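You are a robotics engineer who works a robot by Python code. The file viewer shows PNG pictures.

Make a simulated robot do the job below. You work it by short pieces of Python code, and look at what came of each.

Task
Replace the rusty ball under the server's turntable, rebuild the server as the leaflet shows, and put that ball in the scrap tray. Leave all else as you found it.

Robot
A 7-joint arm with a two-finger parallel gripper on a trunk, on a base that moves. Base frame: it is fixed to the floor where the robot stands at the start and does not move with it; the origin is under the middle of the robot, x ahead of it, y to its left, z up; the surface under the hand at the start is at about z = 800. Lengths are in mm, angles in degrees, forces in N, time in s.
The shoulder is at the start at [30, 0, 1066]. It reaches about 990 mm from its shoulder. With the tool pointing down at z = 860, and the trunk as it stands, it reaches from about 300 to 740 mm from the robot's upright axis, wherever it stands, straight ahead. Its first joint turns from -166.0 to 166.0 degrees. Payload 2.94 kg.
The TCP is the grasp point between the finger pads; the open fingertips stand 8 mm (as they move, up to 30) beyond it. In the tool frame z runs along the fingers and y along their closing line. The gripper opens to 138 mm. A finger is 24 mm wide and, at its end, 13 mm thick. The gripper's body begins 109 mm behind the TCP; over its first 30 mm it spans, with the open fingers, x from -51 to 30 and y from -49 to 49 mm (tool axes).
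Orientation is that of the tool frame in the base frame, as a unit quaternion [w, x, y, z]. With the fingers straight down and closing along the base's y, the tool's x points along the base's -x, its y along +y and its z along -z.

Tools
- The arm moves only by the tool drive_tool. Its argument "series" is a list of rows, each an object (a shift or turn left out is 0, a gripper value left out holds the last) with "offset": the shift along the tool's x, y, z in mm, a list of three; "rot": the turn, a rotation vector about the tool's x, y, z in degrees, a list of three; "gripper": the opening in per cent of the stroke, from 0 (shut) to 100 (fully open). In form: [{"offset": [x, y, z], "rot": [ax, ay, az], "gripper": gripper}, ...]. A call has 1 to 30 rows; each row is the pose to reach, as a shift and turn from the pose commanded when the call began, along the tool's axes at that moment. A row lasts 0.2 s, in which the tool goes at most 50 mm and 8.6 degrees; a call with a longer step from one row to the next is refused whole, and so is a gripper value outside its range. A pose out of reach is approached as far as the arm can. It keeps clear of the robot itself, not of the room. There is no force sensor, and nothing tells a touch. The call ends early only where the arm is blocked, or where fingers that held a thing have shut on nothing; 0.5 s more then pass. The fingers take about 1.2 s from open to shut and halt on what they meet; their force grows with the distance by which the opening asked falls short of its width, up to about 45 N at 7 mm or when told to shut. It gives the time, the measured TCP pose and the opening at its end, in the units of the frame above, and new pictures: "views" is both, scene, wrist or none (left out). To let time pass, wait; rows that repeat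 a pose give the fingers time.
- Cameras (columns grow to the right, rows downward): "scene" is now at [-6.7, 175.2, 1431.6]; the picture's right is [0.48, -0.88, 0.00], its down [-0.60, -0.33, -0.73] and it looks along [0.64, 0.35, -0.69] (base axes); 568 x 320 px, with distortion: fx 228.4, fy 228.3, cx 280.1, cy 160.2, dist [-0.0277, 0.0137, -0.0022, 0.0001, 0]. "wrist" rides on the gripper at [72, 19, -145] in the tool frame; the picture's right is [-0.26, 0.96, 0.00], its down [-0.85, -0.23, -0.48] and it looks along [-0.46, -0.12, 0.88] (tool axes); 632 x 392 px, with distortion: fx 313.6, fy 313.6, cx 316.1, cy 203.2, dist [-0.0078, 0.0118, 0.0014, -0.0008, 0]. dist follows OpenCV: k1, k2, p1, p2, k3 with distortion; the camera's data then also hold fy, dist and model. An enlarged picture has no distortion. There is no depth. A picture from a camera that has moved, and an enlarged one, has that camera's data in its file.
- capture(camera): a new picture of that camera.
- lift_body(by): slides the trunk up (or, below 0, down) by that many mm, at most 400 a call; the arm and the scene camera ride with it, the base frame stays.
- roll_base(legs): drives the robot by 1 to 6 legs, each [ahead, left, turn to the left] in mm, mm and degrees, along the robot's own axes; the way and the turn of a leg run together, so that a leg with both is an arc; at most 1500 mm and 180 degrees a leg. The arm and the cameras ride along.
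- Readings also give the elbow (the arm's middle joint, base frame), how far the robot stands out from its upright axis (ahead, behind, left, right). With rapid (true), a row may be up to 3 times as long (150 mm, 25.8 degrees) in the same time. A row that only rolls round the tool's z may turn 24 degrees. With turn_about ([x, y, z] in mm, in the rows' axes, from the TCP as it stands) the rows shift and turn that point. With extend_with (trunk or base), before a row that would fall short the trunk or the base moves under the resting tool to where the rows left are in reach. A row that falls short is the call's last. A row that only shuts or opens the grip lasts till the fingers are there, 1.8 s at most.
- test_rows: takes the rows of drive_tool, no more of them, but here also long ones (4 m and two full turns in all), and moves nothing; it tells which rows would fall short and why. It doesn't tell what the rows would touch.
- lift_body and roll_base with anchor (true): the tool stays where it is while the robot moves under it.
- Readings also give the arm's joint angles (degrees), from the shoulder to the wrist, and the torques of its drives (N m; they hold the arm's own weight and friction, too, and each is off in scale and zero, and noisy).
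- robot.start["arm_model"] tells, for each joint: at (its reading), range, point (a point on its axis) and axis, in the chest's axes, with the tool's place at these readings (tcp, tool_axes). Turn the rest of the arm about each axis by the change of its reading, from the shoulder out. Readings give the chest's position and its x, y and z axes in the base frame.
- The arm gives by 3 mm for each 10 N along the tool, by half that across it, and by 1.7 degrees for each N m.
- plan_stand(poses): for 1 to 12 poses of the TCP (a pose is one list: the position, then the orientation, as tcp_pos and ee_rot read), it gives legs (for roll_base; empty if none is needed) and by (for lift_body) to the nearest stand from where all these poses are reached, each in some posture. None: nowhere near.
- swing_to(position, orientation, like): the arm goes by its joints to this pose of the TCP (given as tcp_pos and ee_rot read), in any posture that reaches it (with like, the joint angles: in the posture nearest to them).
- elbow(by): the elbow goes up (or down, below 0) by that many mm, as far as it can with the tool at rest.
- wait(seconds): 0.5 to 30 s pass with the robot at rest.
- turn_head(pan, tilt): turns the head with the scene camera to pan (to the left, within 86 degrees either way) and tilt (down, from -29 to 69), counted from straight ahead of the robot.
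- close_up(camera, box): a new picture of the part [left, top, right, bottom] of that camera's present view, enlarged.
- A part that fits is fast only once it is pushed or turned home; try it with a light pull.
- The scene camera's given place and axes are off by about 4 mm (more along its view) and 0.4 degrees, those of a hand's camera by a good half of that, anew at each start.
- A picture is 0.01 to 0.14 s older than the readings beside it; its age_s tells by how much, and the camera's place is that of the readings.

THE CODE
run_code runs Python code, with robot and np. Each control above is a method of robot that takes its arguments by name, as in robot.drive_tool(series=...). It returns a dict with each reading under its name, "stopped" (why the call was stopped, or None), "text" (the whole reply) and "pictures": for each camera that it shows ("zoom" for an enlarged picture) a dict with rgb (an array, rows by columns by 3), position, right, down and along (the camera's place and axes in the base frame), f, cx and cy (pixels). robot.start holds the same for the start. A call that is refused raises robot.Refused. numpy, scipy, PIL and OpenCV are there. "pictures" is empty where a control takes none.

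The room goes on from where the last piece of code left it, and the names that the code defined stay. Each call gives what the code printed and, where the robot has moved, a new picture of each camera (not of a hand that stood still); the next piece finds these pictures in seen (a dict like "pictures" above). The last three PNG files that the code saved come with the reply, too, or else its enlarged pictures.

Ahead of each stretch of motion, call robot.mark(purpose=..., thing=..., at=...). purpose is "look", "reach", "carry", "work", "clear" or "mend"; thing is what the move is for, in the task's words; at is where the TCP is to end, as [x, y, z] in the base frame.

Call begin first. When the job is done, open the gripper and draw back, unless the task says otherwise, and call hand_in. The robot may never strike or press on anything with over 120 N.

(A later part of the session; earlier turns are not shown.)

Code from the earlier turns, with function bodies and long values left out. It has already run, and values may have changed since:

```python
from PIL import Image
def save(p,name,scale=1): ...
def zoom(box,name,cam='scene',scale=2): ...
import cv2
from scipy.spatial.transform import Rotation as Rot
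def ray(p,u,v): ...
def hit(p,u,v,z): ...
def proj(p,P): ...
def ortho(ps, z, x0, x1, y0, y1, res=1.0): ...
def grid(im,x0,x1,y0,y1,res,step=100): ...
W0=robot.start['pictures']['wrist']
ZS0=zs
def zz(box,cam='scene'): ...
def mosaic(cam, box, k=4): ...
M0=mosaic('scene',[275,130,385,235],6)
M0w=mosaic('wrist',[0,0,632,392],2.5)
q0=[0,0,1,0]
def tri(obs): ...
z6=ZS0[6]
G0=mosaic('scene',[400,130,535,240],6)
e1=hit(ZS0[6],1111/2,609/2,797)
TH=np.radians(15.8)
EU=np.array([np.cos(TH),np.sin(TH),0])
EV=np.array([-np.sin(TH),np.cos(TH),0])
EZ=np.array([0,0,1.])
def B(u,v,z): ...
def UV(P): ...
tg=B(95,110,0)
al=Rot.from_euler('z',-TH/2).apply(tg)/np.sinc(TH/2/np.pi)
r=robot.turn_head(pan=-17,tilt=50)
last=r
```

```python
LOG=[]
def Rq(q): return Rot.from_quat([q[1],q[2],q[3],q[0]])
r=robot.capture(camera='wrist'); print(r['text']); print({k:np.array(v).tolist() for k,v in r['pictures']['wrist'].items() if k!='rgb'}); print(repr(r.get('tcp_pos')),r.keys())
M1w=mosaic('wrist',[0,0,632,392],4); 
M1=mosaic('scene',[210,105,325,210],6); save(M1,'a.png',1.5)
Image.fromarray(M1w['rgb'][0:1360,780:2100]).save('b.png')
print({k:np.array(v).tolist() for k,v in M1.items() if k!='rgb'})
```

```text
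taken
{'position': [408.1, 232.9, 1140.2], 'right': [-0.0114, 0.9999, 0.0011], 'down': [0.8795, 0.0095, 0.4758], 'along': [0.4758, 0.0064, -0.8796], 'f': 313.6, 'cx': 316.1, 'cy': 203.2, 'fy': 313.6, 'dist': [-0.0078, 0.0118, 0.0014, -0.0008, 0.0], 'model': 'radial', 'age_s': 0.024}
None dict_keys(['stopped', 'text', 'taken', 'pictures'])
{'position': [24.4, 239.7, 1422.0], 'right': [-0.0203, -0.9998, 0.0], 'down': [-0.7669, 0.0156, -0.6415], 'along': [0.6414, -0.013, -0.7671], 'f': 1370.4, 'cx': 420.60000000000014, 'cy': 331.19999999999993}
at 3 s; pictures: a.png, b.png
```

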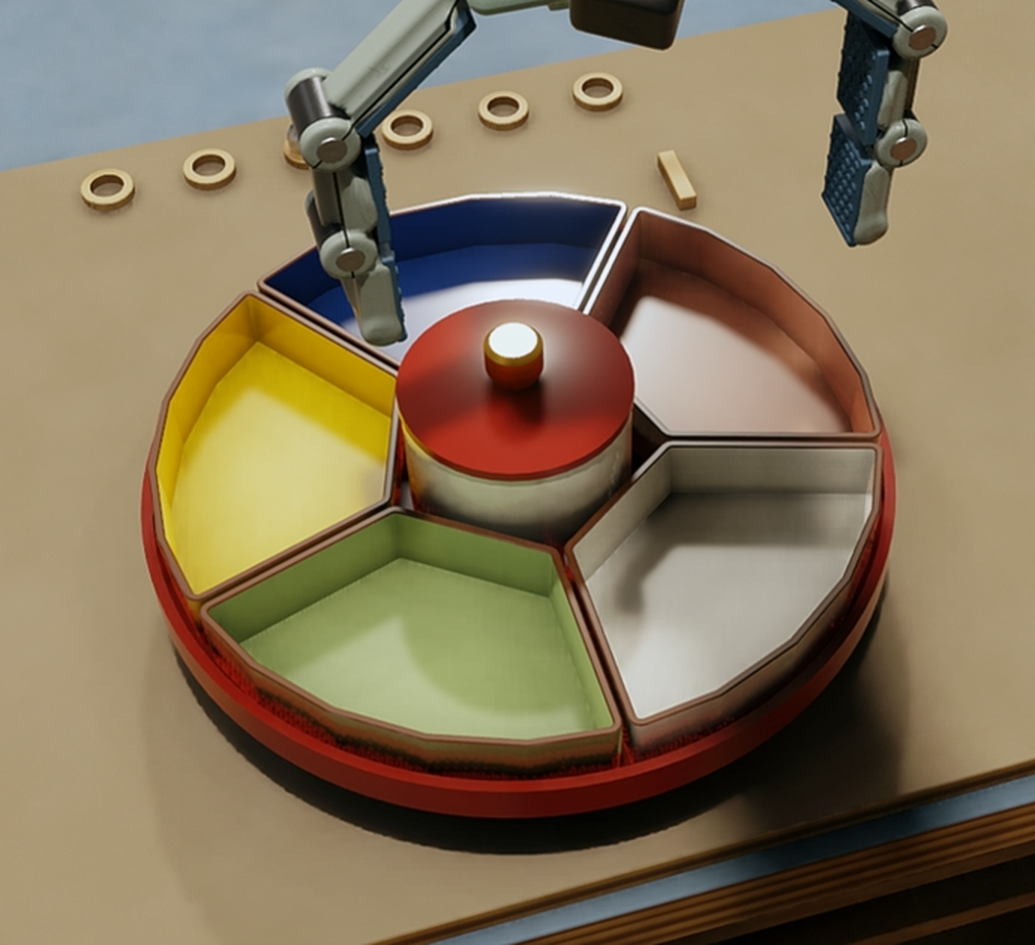

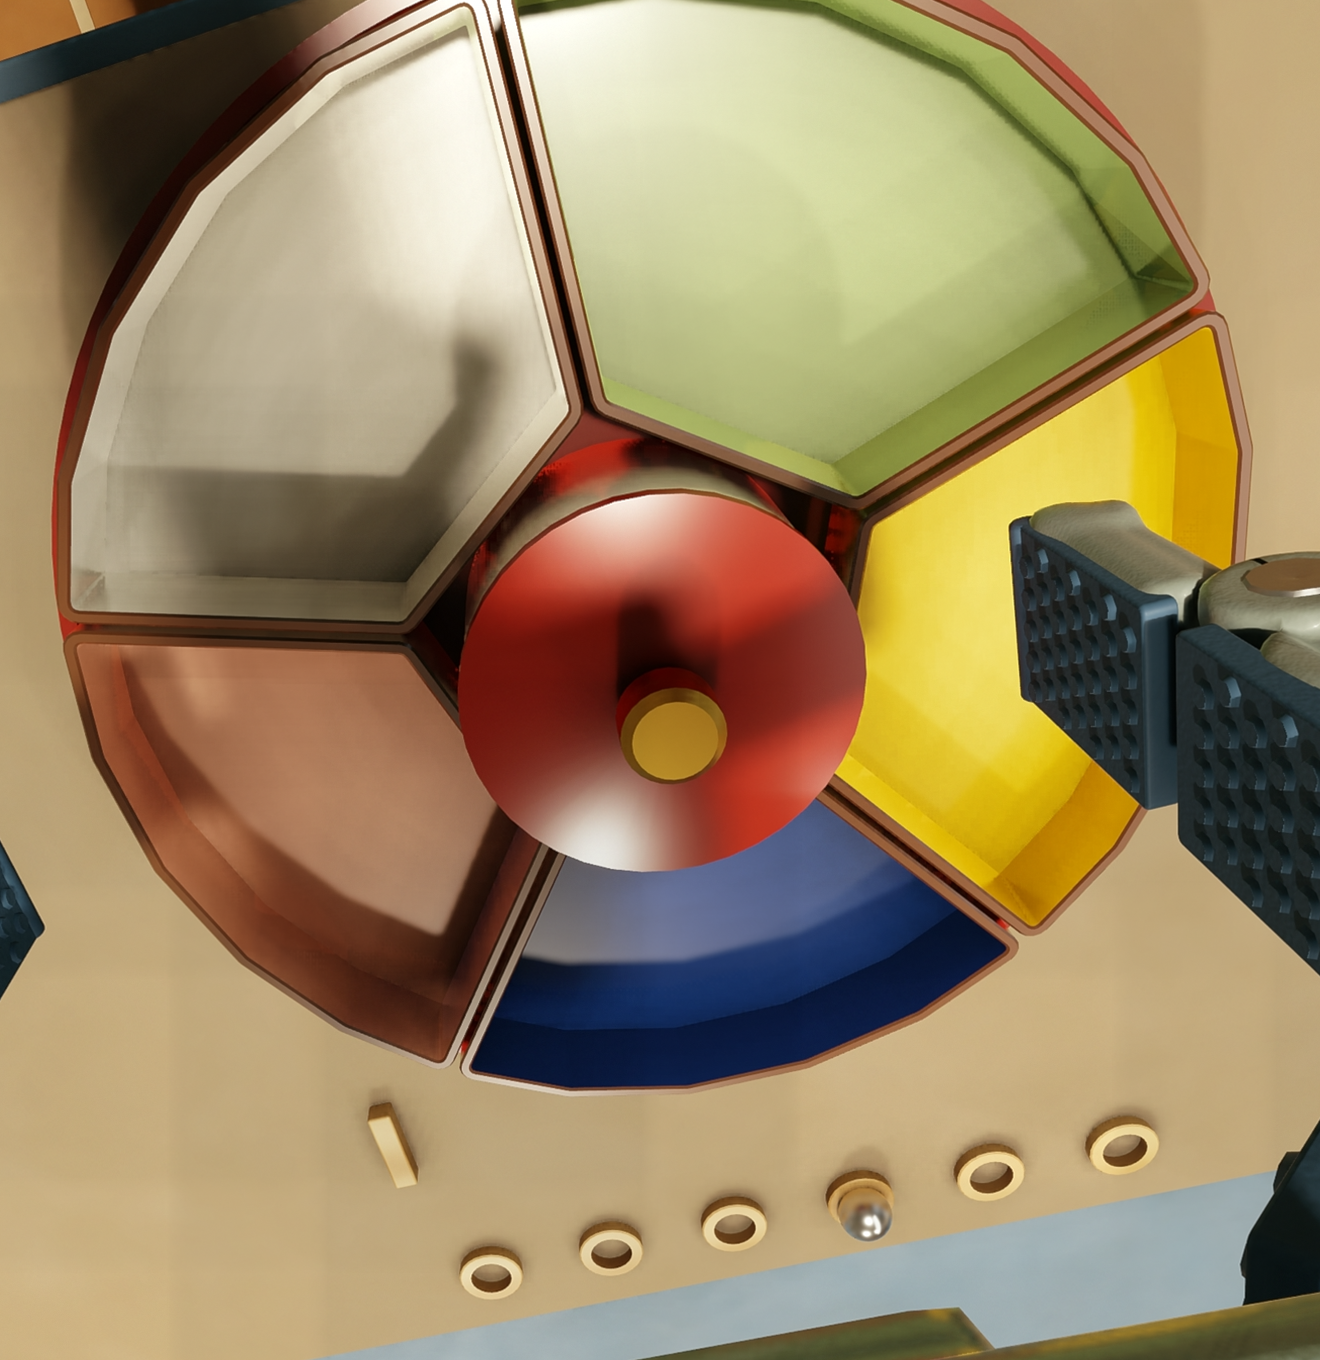

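```python
from scipy.optimize import least_squares
from scipy.ndimage import map_coordinates, gaussian_filter
def circ(c,r,a,n=None):
    if n is None: e1,e2=np.array([1.,0,0]),np.array([0,1.,0])
    else:
        n=np.array(n,float); e1=np.cross(n,[0.1,0.2,1]); e1/=np.linalg.norm(e1); e2=np.cross(n,e1)
    return np.asarray(c)+r*(np.cos(a)[:,None]*e1+np.sin(a)[:,None]*e2)
def edges(p,uv,nn,w):
    if 'sm' not in p: p['sm']=cv2.GaussianBlur(p['rgb'].astype(np.float32),(0,0),0.8)
    s=np.arange(-w-1,w+1.01,0.25); pts=uv[:,None,:]+s[None,:,None]*nn[:,None,:]
    pr=cv2.remap(p['sm'],pts[...,0].astype(np.float32),pts[...,1].astype(np.float32),cv2.INTER_LINEAR,borderMode=cv2.BORDER_REPLICATE)
    g=np.linalg.norm(pr[:,8:]-pr[:,:-8],axis=-1); k=g.argmax(1)
    return uv+s[4:-4][k][:,None]*nn,g.max(1)
def hits(p,uv,P0,n):
    x=(uv[:,0]-p['cx'])/p['f']; y=(uv[:,1]-p['cy'])/p['f']
    d=p['along']+x[:,None]*p['right']+y[:,None]*p['down']; o=p['position']
    return o+d*(((np.asarray(P0)-o)@n)/(d@n))[:,None]
def fitc(p,c,r,n=None,ws=(5,3,2),arc=(0,360),N=120,gmin=8,fixr=False):
    c=np.array(c,float); nv=EZ if n is None else np.array(n,float)
    arcs=[arc] if np.isscalar(arc[0]) else arc
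    a=np.radians(np.concatenate([np.linspace(x[0],x[1],N//len(arcs),endpoint=False) for x in arcs]))
    e=circ([0,0,0],1,np.array([0,np.pi/2]),n)
    for w in ws:
        uv=proj(p,circ(c,r,a,n)); t=proj(p,circ(c,r,a+1e-3,n))-uv; nn=np.stack([t[:,1],-t[:,0]],1); nn/=np.linalg.norm(nn,axis=1)[:,None]
        q,g=edges(p,uv,nn,w); q=q[g>gmin]; P=hits(p,q,c,nv); L=(P-c)@e.T
        s=least_squares(lambda x:np.hypot(L[:,0]-x[0],L[:,1]-x[1])-(r if fixr else x[2]),[0,0,r],loss='cauchy',f_scale=np.linalg.norm(c-p['position'])/p['f']*0.7)
        c=c+s.x[:2]@e; r=r if fixr else s.x[2]
    return dict(c=c,r=r,uv=proj(p,c),pts=q,res=np.median(np.abs(s.fun)))
def show(p,name,pts=(),box=None,scale=1,col=(0,255,0),gam=1):
    h,w=p['rgb'].shape[:2]; l,t,r_,b=[int(x) for x in (box if box is not None else (0,0,w,h))]; l=max(l,0); t=max(t,0)
    im=p['rgb'][t:b,l:r_]
    if gam!=1: im=(255*(im/255.)**gam).astype(np.uint8)
    im=cv2.resize(im,None,fx=scale,fy=scale,interpolation=cv2.INTER_CUBIC)
    for q in pts:
        for u,v in np.atleast_2d(q): cv2.circle(im,(int(round((u-l+.5)*scale-.5)),int(round((v-t+.5)*scale-.5))),1,col,-1)
    Image.fromarray(im).save(name); return (l,t,scale)
# tool poses behind the wrist pictures
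R0=Rq(robot.start['ee_rot']); P0=np.array(robot.start['tcp_pos']); R1=Rq(last['ee_rot']); P1=np.array(last['tcp_pos'])
def camR(p): return np.stack([p['right'],p['down'],p['along']],1)
np.set_printoptions(precision=2)
print(R0.inv().apply(W0['position']-P0), R0.inv().apply(M0w['position']-P0),R1.inv().apply(M1w['position']-P1))
print(R0.inv().as_matrix()@camR(W0)*100, R1.inv().as_matrix()@camR(M1w)*100)
man={'ring1':[(253.5,115),(106.5,186),(1124.5,1149)],'ring2':[(348,127.5),(209,166),(991,1176)],'ring4':[(541,154.5),(407.5,127),(735,1227.5)],'ring5':[(639,168),(503,108),(611,1252.5)],'ring6':[(740,182),(597,89),(491,1276.5)],'knob':[(523.5,354.5),(513,340.5),(675,741)],'block':[(780.5,286),(676.5,175.5),(392.5,1152)]}
OBS={}
for k,(a,b,c) in man.items():
    OBS[k]=[(M0,a[0]/1.5,a[1]/1.5),(M1,b[0]/1.5,b[1]/1.5),(M1w,c[0]+780,c[1])]; print(k,tri(OBS[k]))
caps={'pu':[(195,488),(330,152),(1521,474)],'pl':[(129,594),(349,259),(1297,360)],'mu':[(1077,789),(921,39),(158,771)],'ml':[(938,888),(903,147),(321,596)]}
for k,(a,b,c) in caps.items():
    X,e=tri([(G0,a[0]/1.5,a[1]/1.5),(M0w,*c)]); X1,e1=tri([(M1,b[0]/1.5,b[1]/1.5),(M1w,c[0]*1.6,c[1]*1.6)])
    print(k,R0.inv().apply(X-P0),e,R1.inv().apply(X1-P1),e1)
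```

```text
[  72.84   18.85 -145.7 ] [  72.84   18.85 -145.7 ] [  71.12   19.88 -144.87]
[[-26.11 -84.93 -45.88]
 [ 96.52 -23.   -12.37]
 [ -0.05 -47.53  87.98]] [[-26.25 -84.75 -46.14]
 [ 96.49 -23.22 -12.25]
 [ -0.33 -47.73  87.88]]
ring1 (array([710.89, 455.43, 817.17]), [1.7, 1.2, 0.6])
ring2 (array([724.  , 412.34, 816.81]), [1.5, 0.9, 0.7])
ring4 (array([753.16, 326.69, 813.26]), [1.6, 0.9, 1.1])
ring5 (array([776.12, 284.47, 804.61]), [1.3, 1.1, 0.6])
ring6 (array([796.31, 240.38, 798.67]), [1.3, 1.0, 0.3])
knob (array([508.55, 269.65, 925.18]), [0.7, 0.5, 0.7])
block (array([723.41, 205.1 , 808.11]), [1.5, 0.9, 0.7])
pu [ 18.95  83.01 -71.37] [0.9, 0.9] [ 15.74  85.21 -69.99] [0.5, 0.5]
pl [ 18.35  82.54 -30.97] [0.9, 0.9] [ 15.51  84.24 -30.53] [0.1, 0.1]
mu [ 15.83 -86.36 -67.32] [0.9, 0.9] [ 15.19 -83.02 -68.37] [0.6, 0.6]
ml [ 15.71 -85.41 -26.2 ] [0.7, 0.7] [ 15.22 -81.74 -28.96] [0.1, 0.1]
at 3 s; pictures: none, as the robot has not moved
```

```python
RD=Rq([0,0,1,0])
def RT(yaw,tx=0,ty=0):  # yaw in base deg, then tilt as a base-frame rotation vector
    return Rot.from_rotvec([tx,ty,0],degrees=True)*Rot.from_euler('z',yaw,degrees=True)*RD
ST=dict(s=np.array([481.0,233.0,994.8,15.88,0,0]),g=138.0)
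def plan(wps,win=0.5):
    # wps: (pos, ori, speed mm/s, opening set at the segment's start or None)
    S=[ST['s'].copy()]; T=[0]; G=[]
    for P,o,v,g in wps:
        o=S[-1][3:] if o is None else (np.array([o,0,0.]) if np.isscalar(o) else np.array(o,float))
        s=np.r_[P,o]; ang=np.degrees((RT(*s[3:])*RT(*S[-1][3:]).inv()).magnitude())
        if g is not None: G.append((T[-1]+(win/2 if len(T)>1 else 0),g))
        T.append(T[-1]+max(np.linalg.norm(s[:3]-S[-1][:3])/v,ang/41,1e-3)); S.append(s)
    S=np.array(S); tot=T[-1]+win; n=int(np.ceil(tot/0.2)); out=[]; g=ST['g']
    for t in np.linspace(0,tot,n+1)[1:]:
        tt=t-np.linspace(0,win,41); s=np.array([np.interp(tt,T,S[:,i]).mean() for i in range(6)])
        for tg_,gg in G:
            if t-tot/n>=tg_-1e-6: g=gg
        out.append((s,g))
    if G: out[-1]=(out[-1][0],G[-1][1])
    return out
def rows_of(pl):
    Rc=RT(*ST['s'][3:]); Pc=ST['s'][:3]
    return [dict(offset=Rc.inv().apply(s[:3]-Pc).tolist(),rot=(Rc.inv()*RT(*s[3:])).as_rotvec(degrees=True).tolist(),gripper=float(np.clip(g/1.38,0,100))) for s,g in pl]
def run(pl):
    global last
    assert len(pl)<=30,len(pl)
    r=robot.drive_tool(series=rows_of(pl),views='wrist'); last=r
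    ST['s']=pl[-1][0].copy(); ST['g']=pl[-1][1]
    w=r['pictures']['wrist']
    LOG.append(dict(cmd=ST['s'].copy(),P=np.array(r['tcp_pos']),R=Rq(r['ee_rot']),w=r['grip_width'],cp=w['position'],cR=camR(w),q=np.array(r['joint angles']),tq=np.array(r['joint torques']),chest=np.array(r['chest position']),t=r['t']))
    print(f"t={r['t']} n={len(pl)} stop={r['stopped']} cmd={ST['s']} err={np.array(r['tcp_pos'])-ST['s'][:3]} rerr={(Rq(r['ee_rot'])*RT(*ST['s'][3:]).inv()).as_rotvec(degrees=True)} w={r['grip_width']} tq={np.array(r['joint torques'])}")
    if r['stopped']: print(r['text']); raise RuntimeError('stopped')
    return r
def move(wps,win=0.5): return run(plan(wps,win))
def grip(g): return run([(ST['s'].copy(),g)])
def mark(p,t,at): robot.mark(purpose=p,thing=t,at=[round(float(x),1) for x in at])
mark('reach',"server's lid",[508.5,269.7,941])
move([([508.5,269.7,970],None,80,46)])
print(last['text'])
M2w=mosaic('wrist',[0,0,632,392],4); M2=mosaic('scene',[210,105,325,210],6); save(M2,'a.png',1.5); show(M2w,'b.png',box=(500,100,2100,1450))
```

```text
t=5.0 n=6 stop=None cmd=[508.5  269.7  970.    15.88   0.     0.  ] err=[ 0.4 -0.8  1.1] rerr=[-0.21 -0.15 -0.01] w=46.7 tq=[  0.42 -13.24  -0.29  -9.68   0.22   0.12  -0.12]
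t: 5.0
tcp_pos: [508.9, 268.9, 971.1]
ee_rot: [0.001, -0.138, 0.99, -0.002]
grip_width: 46.7
joint angles: [-1.5, 15.0, -0.2, 108.0, -0.2, 56.9, 1.4]
joint torques: [0.42, -13.24, -0.29, -9.68, 0.22, 0.12, -0.12]
elbow: [210.4, 179.7, 1403.9]
joints allow a turn about the tool's z of: [180.0, -180.0]
trunk travel left (down, up): [-286.0, 167.0]
robot x, y, heading: [58.0, 132.7, 16.2]
stands out: [519.0, 283.0, 283.0, 283.0]
chest position: [62.2, 133.9, 1065.9]
chest axes: [[0.9619, 0.2733, 0.0], [-0.2733, 0.9619, 0.0], [0.0, 0.0, 1.0]]
head pan, tilt: [-17.0, 50.1]
at 5 s; pictures: scene, wrist, a.png, b.png
```

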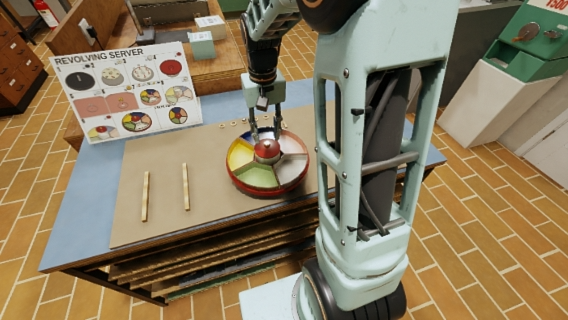

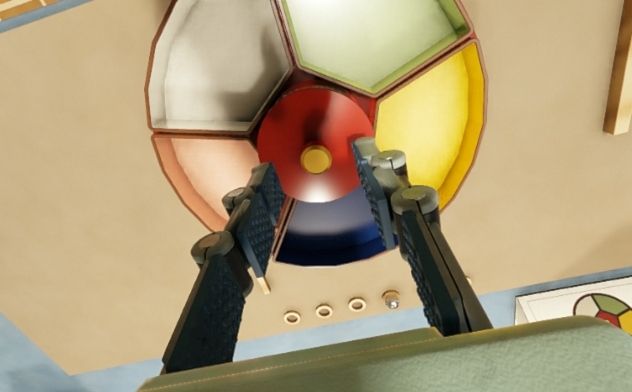

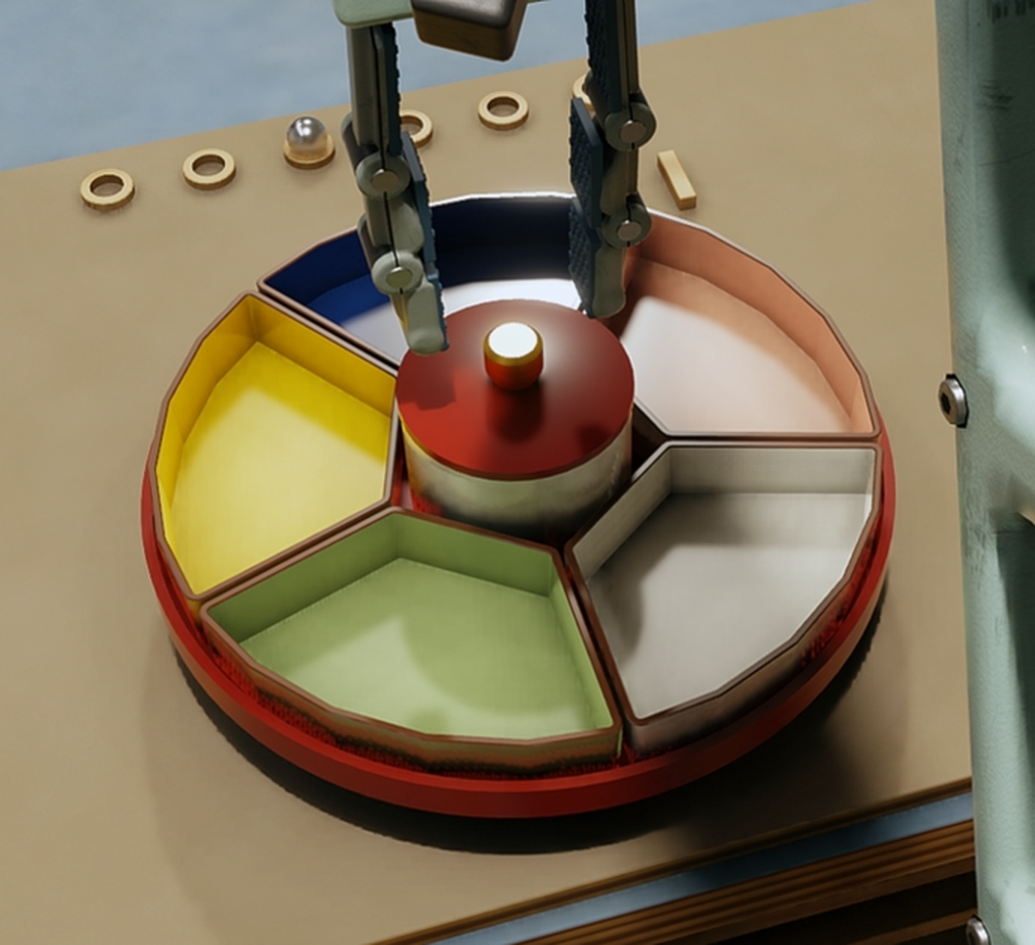

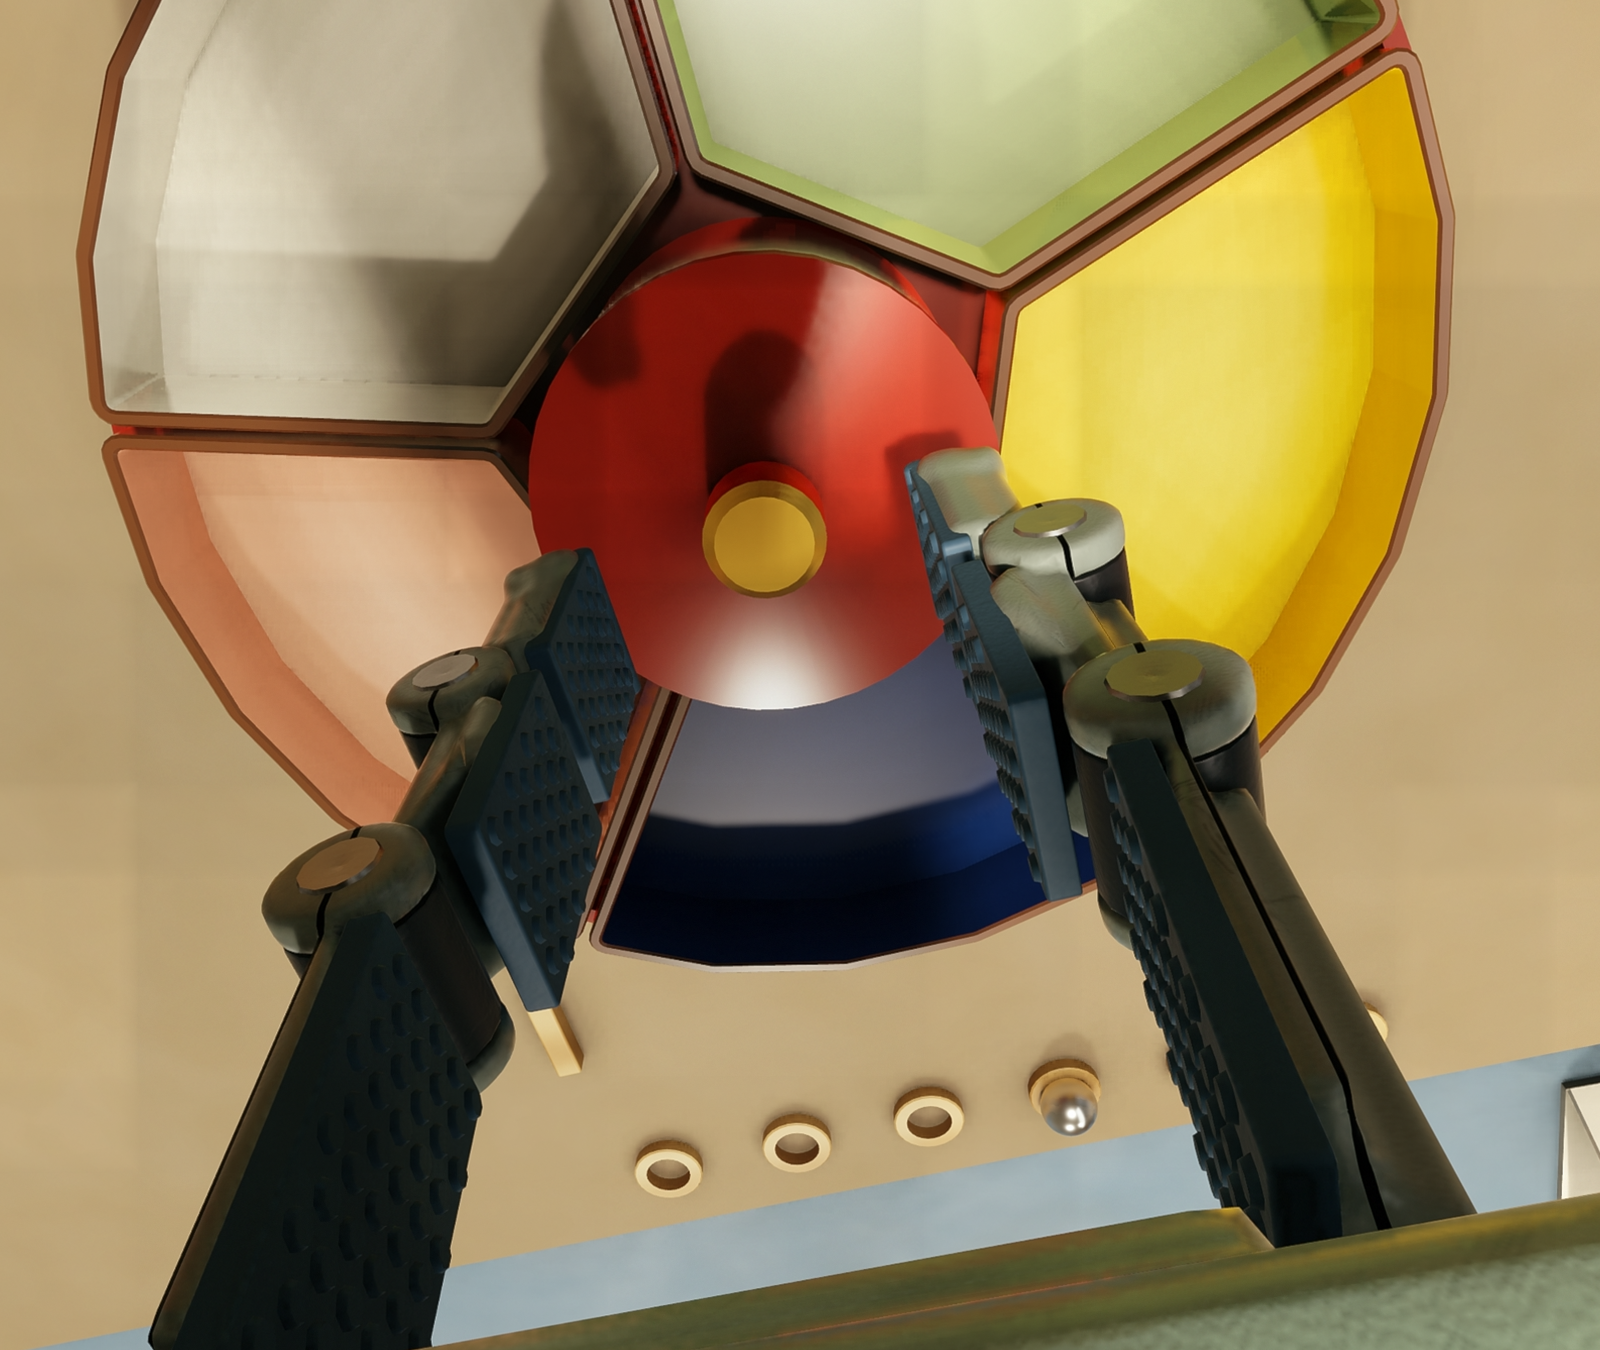

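```python
print(M2['position'],M1['position'],M2['along']-M1['along'])
L=LOG[-1]; print(L['R'].inv().apply(L['cp']-L['P']), M2w['position']-L['cp'])
EXTRA=[dict(P=P0,R=R0,cp=W0['position'],cR=camR(W0)),dict(P=P1,R=R1,cp=M1w['position'],cR=camR(M1w))]
def mount():
    A=EXTRA+LOG
    return np.mean([l['R'].inv().apply(l['cp']-l['P']) for l in A],0), Rot.from_matrix([l['R'].inv().as_matrix()@l['cR'] for l in A]).mean()
MT,MR=mount(); print(MT)
def toolpose(p):
    R=Rot.from_matrix(camR(p))*MR.inv(); return p['position']-R.apply(MT),R
for p,c,v in [(M0,'s','s0'),(G0,'s','s0'),(ZS0[6],'s','s0'),(M1,'s','s1'),(M2,'s','s1'),(M0w,'w','w0'),(M1w,'w','w1'),(M2w,'w','w2')]: p['cam']=c; p['view']=v
for k,uv in {'knob':(765,544),'ring4':(930,1121),'ring5':(797,1147),'ring6':(668,1172)}.items(): OBS[k].append((M2w,uv[0]+500,uv[1]+100))
OBS['ball']=[(M0,444/1.5,132/1.5),(M2,307/1.5,138/1.5),(M1w,866+780,1216),(M2w,1570,1208)]
OBS['tc']=[(z6,1111/2,609/2),(M0w,207,646)]; OBS['tray']=[(z6,270/2,221/2),(M0w,716,560)]
OBS['wi']=[(M0,641/1.5,517/1.5),(M0w,1501,353),(M1,670/1.5,448/1.5),(M1w,780+405,620),(M2w,500+489,100+424)]
OBS['wo']=[(M0,850/1.5,603/1.5),(M1,874/1.5,449/1.5),(M1w,780+74,609),(M2w,500+107,100+408)]
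OBS['yo']=[(M0,154/1.5,468/1.5),(M1,196/1.5,594/1.5),(M1w,780+1212,327),(M2w,500+1401,100+67)]
OBS['gi']=[(M0,357/1.5,472/1.5),(M1,395/1.5,513/1.5),(M1w,780+857,496),(M2w,500+998,100+274)]
OBS['gi2']=[(M0,483/1.5,565/1.5),(M1,552/1.5,555/1.5),(M1w,780+607,401),(M2w,500+701,100+156)]
OBS['bo']=[(M0,698/1.5,286/1.5),(M1,620/1.5,205/1.5),(M1w,780+472,1071),(M2w,500+603,100+943)]
TOBS=[]  # (name, sign, picture, u, v, wrist picture at that pose)
for k,(a,b,c) in caps.items():
    sg=1 if k[0]=='p' else -1
    TOBS+=[(k[1]+'138',sg,G0,a[0]/1.5,a[1]/1.5,M0w),(k[1]+'138',sg,M1,b[0]/1.5,b[1]/1.5,M1w),(k[1]+'138',sg,M0w,c[0],c[1],M0w)]
for k,(a,c) in {'pu':[(384,182),(1154,675)],'pl':[(398,278),(1049,520)],'mu':[(630,133),(338,862.5)],'ml':[(628,232),(441,669.5)]}.items():
    sg=1 if k[0]=='p' else -1
    TOBS+=[(k[1]+'47',sg,M2,a[0]/1.5,a[1]/1.5,M2w),(k[1]+'47',sg,M2w,c[0]+500,c[1]+100,M2w)]
def adj(p,d):
    R=camR(p); q=dict(p); q['position']=p['position']+R@d[:3]; R2=R@Rot.from_rotvec(d[3:],degrees=True).as_matrix()
    q['right'],q['down'],q['along']=R2.T; return q
CAL={}
def BA(verbose=True):
    views={}
    for o in OBS.values():
        for p,_,_ in o: views[p['view']]=p
    for t in TOBS: views[t[2]['view']]=t[2]; views[t[5]['view']]=t[5]
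    vn=list(views); pn=list(OBS); tn=sorted({t[0] for t in TOBS})
    x0=np.r_[np.zeros(12+6*len(vn)),np.concatenate([CAL.get('pts',{}).get(k,tri(OBS[k])[0]) for k in pn]),np.tile([16,50,-30.],len(tn))]
    def un(x):
        i=12+6*len(vn); j=i+3*len(pn)
        return dict(s=x[:6],w=x[6:12]),dict(zip(vn,x[12:i].reshape(-1,6))),dict(zip(pn,x[i:j].reshape(-1,3))),dict(zip(tn,x[j:].reshape(-1,3)))
    def f(x):
        m,vd,pts,tp=un(x); res=[m['s']/[3,3,5,.3,.3,.3],m['w']/[1.6,1.6,2.7,.17,.17,.17]]
        C={}
        for k in vn:
            res.append(vd[k]/([.5,.5,.5,.1,.1,.1] if k[0]=='s' else [.35,.35,.35,.06,.06,.06])); q=adj(views[k],m[k[0]]+vd[k]); C[k]=(q['position'],camR(q))
        def pr(p,c,X,u,v):
            Y=(X-c[0])@c[1]; return (p['f']*Y[:2]/Y[2]+[p['cx']-u,p['cy']-v])/(0.8 if p['cam']=='s' else 1.2)
        for k in pn:
            for p,u,v in OBS[k]: res.append(pr(p,C[p['view']],pts[k],u,v))
        Rm=MR.as_matrix(); cw=(MT+Rm@m['w'][:3],Rm@Rot.from_rotvec(m['w'][3:],degrees=True).as_matrix())
        for k,sg,p,u,v,pw in TOBS:
            X=tp[k]*[1,sg,1]
            if p['cam']=='w': res.append(pr(p,cw,X,u,v))
            else:
                c=C[pw['view']]; res.append(pr(p,C[p['view']],c[0]+c[1]@((X-cw[0])@cw[1]),u,v))
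        rz=np.array([pts[k][2] for k in pn if k.startswith('ring')]); res.append((rz-rz.mean())/0.05)
        rz=np.array([pts[k][2] for k in ('wi','wo','yo','gi','gi2','bo')]); res.append((rz-rz.mean())/0.2)
        for c in 'ul':
            rz=np.array([tp[k][0] for k in tn if k[0]==c]); res.append((rz-rz.mean())/0.05)
        return np.concatenate(res)
    s=least_squares(f,x0,loss='soft_l1',f_scale=2); m,vd,pts,tp=un(s.x); sd=un(np.sqrt(np.diag(np.linalg.inv(s.jac.T@s.jac))))
    CAL.update(m=m,vd=vd,pts=pts,tp=tp)
    if verbose:
        print('rms',np.sqrt(np.mean(s.fun**2)),'mount',m,'sd',sd[0]['w'])
        for k in vn: print(k,vd[k])
        for k in pn: print(k,pts[k],sd[2][k],UV(pts[k])[:2])
        for k in tn: print(k,tp[k],sd[3][k])
def C(p): return adj(p,CAL['m'][p['cam']]+CAL['vd'].get(p.get('view'),np.zeros(6)))
def TC(p): # wrist picture in the tool frame
    q=dict(p); q['position']=MT; q['right'],q['down'],q['along']=MR.as_matrix().T; return adj(q,CAL['m']['w'])
BA()
for p,a,b,w in [(M2w,(1406,566),(1090,649),46.7),(M0w,(1119,327),(469,493),138)]:
    print(hits(TC(p),np.array([a,b],float),[12,0,0],np.array([1.,0,0])))
print(hits(TC(M2w),np.array([[1141,784.]]),[-12,0,0],np.array([1.,0,0])),hits(TC(M0w),np.array([[515,578.],[1126,435]]),[-12,0,0],np.array([1.,0,0])))
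```

```text
[  24.4  239.7 1422. ] [  24.4  239.7 1422. ] [ 0. -0.  0.]
[  71.17   20.41 -145.09] [0. 0. 0.]
[  71.71   19.71 -145.22]
rms 0.5748045030433923 mount {'s': array([-0.03, -0.73,  0.89,  0.01,  0.09, -0.26]), 'w': array([-1.17,  0.93,  1.33, -0.01,  0.01, -0.15])} sd [0.49 1.37 2.31 0.11 0.08 0.04]
s0 [-0.36  0.28  0.18  0.03  0.02 -0.02]
s1 [ 0.36 -0.3  -0.17 -0.03 -0.01 -0.  ]
w1 [-0.14 -0.44 -0.05  0.01 -0.03 -0.01]
w2 [ 0.07  0.1   0.56 -0.02 -0.02 -0.  ]
w0 [ 0.13  0.31 -0.46  0.02  0.08  0.04]
ring1 [711.08 454.28 817.22] [2.83 1.52 3.1 ] [807.91 243.5 ]
ring2 [724.05 411.2  817.22] [2.89 1.36 3.1 ] [808.66 198.52]
ring4 [749.81 325.21 817.22] [2.99 1.06 3.1 ] [810.03 108.77]
ring5 [762.65 282.1  817.22] [3.04 0.93 3.1 ] [810.65  63.78]
ring6 [775.46 238.94 817.22] [3.1  0.85 3.1 ] [811.22  18.77]
knob [508.01 268.5  927.34] [1.9  0.67 2.58] [561.92 120.04]
block [714.03 204.64 818.57] [4.29 0.79 4.32] [742.77   2.49]
ball [740.3  369.51 819.94] [3.99 1.5  3.97] [812.94 153.98]
tc [ 537.35 -374.57  801.37] [2.93 2.56 3.74] [ 415.06 -506.73]
tray [537.53 -83.14 834.5 ] [3.2  1.33 4.26] [ 494.58 -226.36]
wi [503.34 215.25 877.17] [1.92 0.59 2.55] [542.93  70.07]
wo [501.37 142.84 877.27] [1.92 0.52 2.55] [521.32   0.93]
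yo [440.49 374.47 877.38] [1.75 0.96 2.56] [525.81 240.38]
gi [474.57 310.19 877.28] [1.83 0.79 2.56] [541.1  169.25]
gi2 [455.87 256.6  877.3 ] [1.8  0.66 2.55] [508.51 122.78]
bo [629.26 231.   877.27] [2.29 0.69 2.56] [668.38  50.94]
l138 [ 15.25  82.53 -30.  ] [1.8  0.28 2.34]
l47 [15.26 36.98 -8.48] [1.8  0.17 2.4 ]
u138 [ 15.12  83.67 -69.58] [1.78 0.3  2.29]
u47 [ 15.12  37.95 -48.06] [1.78 0.17 2.33]
[[ 12.    23.75  32.54]
 [ 12.   -24.5   31.92]]
[[ 12.    70.74  11.  ]
 [ 12.   -71.32  10.03]]
[[-12.   -24.27  32.84]] [[-12.   -71.58  11.11]
 [-12.    70.46  10.54]]
at 5 s; pictures: none, as the robot has not moved
```

```python
kn=CAL['pts']['knob']; o=[]
for p,nm in [(M0,None),(M1,'a.png'),(M1w,'b.png'),(M2w,None)]:
    q=C(p); f=fitc(q,[kn[0],kn[1],909],40,ws=(8,4,2) if p['cam']=='w' else (4,2,1.5),arc=(-100,100)); print(f['c'],f['r'],f['res']); o.append((q,*f['uv']))
    f2=fitc(q,kn,8,ws=(3,2)); print('  knob',f2['c'],f2['r'])
    a=np.linspace(0,6.28,80); pts=[proj(q,circ(f['c'],f['r'],a)),f2['pts']]
    if nm: u,v=f['uv']; s=120 if p['cam']=='s' else 270; show(p,nm,pts,box=(u-s,v-s,u+s,v+s),scale=450/s)
print(tri(o))
```

```text
[505.44 268.04 909.  ] 40.6958475874897 0.13158681055437427
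  knob [508.01 268.53 927.34] 8.088505923659461
[505.71 268.52 909.  ] 40.714334805551346 0.13497546686260264
  knob [508.19 268.61 927.34] 8.077472986504619
[507.02 267.8  909.  ] 40.38727085006274 0.05432809180466691
  knob [508.1  268.29 927.34] 7.980875575118847
[507.35 268.43 909.  ] 40.246573941704014 0.06055988265561041
  knob [508.1  268.49 927.34] 7.974783813043694
(array([508.35, 268.49, 906.05]), [0.1, 0.2, 0.2, 0.0])
at 5 s; pictures: a.png, b.png
```

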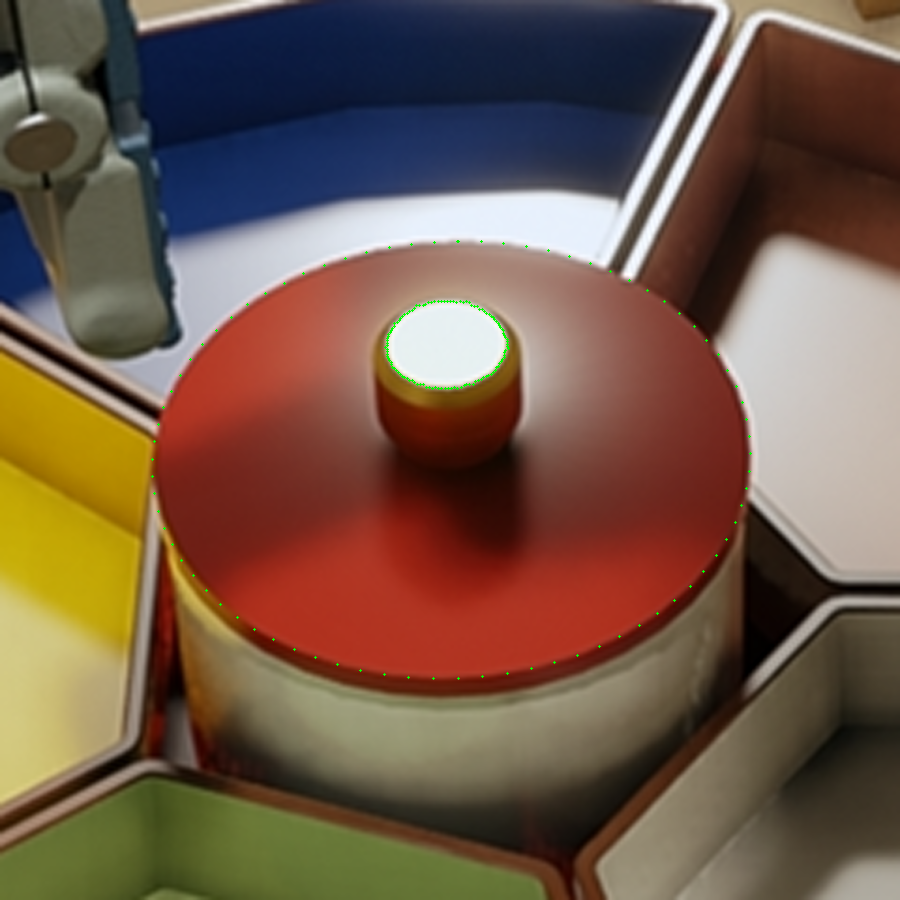

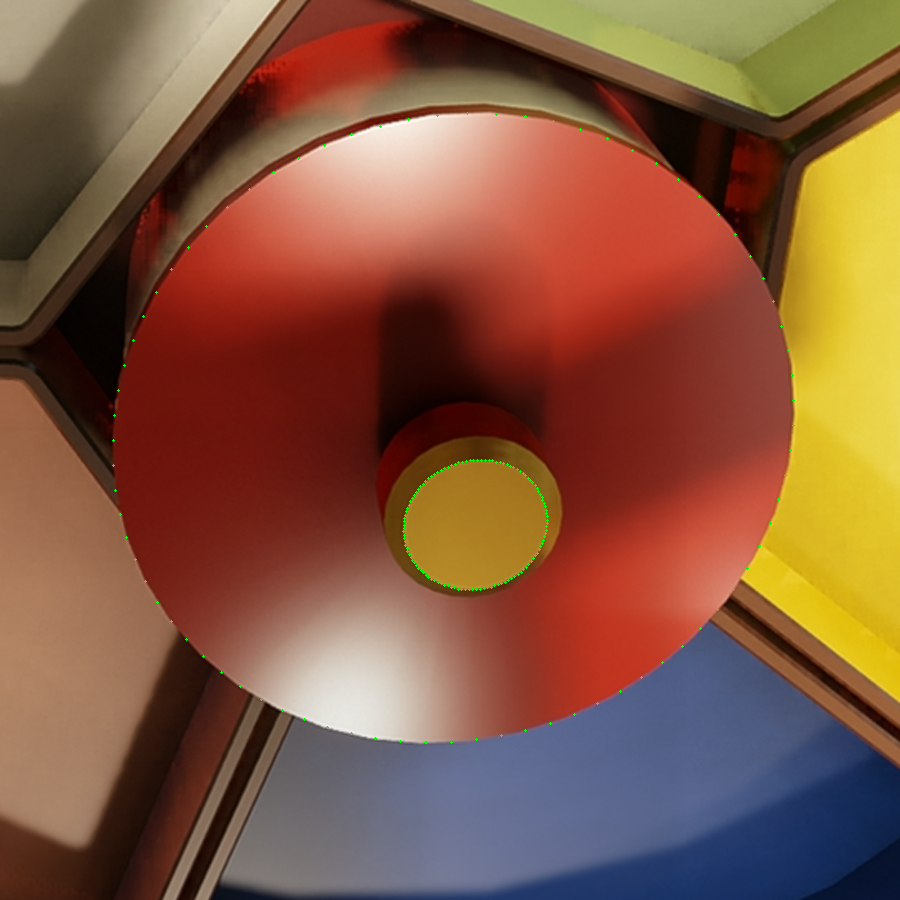

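```python
OBS['lid']=[(p,u,v) for p,(q,u,v) in zip([M0,M1,M1w,M2w],o)]
LIDG=np.array([508.0,268.8,942.0])
mark('reach',"server's lid",LIDG)
move([(LIDG,None,60,None)]); grip(14)
M3w=mosaic('wrist',[160,0,500,340],4); M3w.update(cam='w',view='w3'); show(M3w,'a.png',scale=0.7)
assert 15<last['grip_width']<23
LIDP=B(467,288,850)
mark('carry',"server's lid",LIDP)
move([(LIDG+[0,0,25],None,70,None),(LIDP*[1,1,0]+[0,0,960],None,200,None),(LIDP*[1,1,0]+[0,0,875],None,150,None)])
M4w=mosaic('wrist',[0,0,632,392],4); M4w.update(cam='w',view='w4'); show(M4w,'b.png',scale=0.6)
M4=mosaic('scene',[160,130,275,235],6); M4.update(cam='s',view='s1'); save(M4,'c.png',1.5)
```

```text
t=6.5 n=5 stop=None cmd=[508.   268.8  942.    15.88   0.     0.  ] err=[ 0.6  0.5 -0.8] rerr=[-0.21 -0.15 -0.01] w=46.7 tq=[  0.27 -13.8   -0.25  -9.02   0.15   0.21  -0.1 ]
t=7.7 n=1 stop=None cmd=[508.   268.8  942.    15.88   0.     0.  ] err=[ 0.6  0.5 -0.9] rerr=[-0.21 -0.15 -0.01] w=20.0 tq=[ -0.01 -13.63  -0.31  -9.38   0.13   0.28  -0.1 ]
t=10.5 n=12 stop=None cmd=[370.94 404.27 875.    15.88   0.     0.  ] err=[ 1.46  0.13 -1.1 ] rerr=[ 0.11  0.02 -0.25] w=20.0 tq=[ -0.2  -13.02  -0.07  -7.72   0.13   0.28  -0.08]
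at 11 s; pictures: scene, wrist, a.png, b.png, c.png
```

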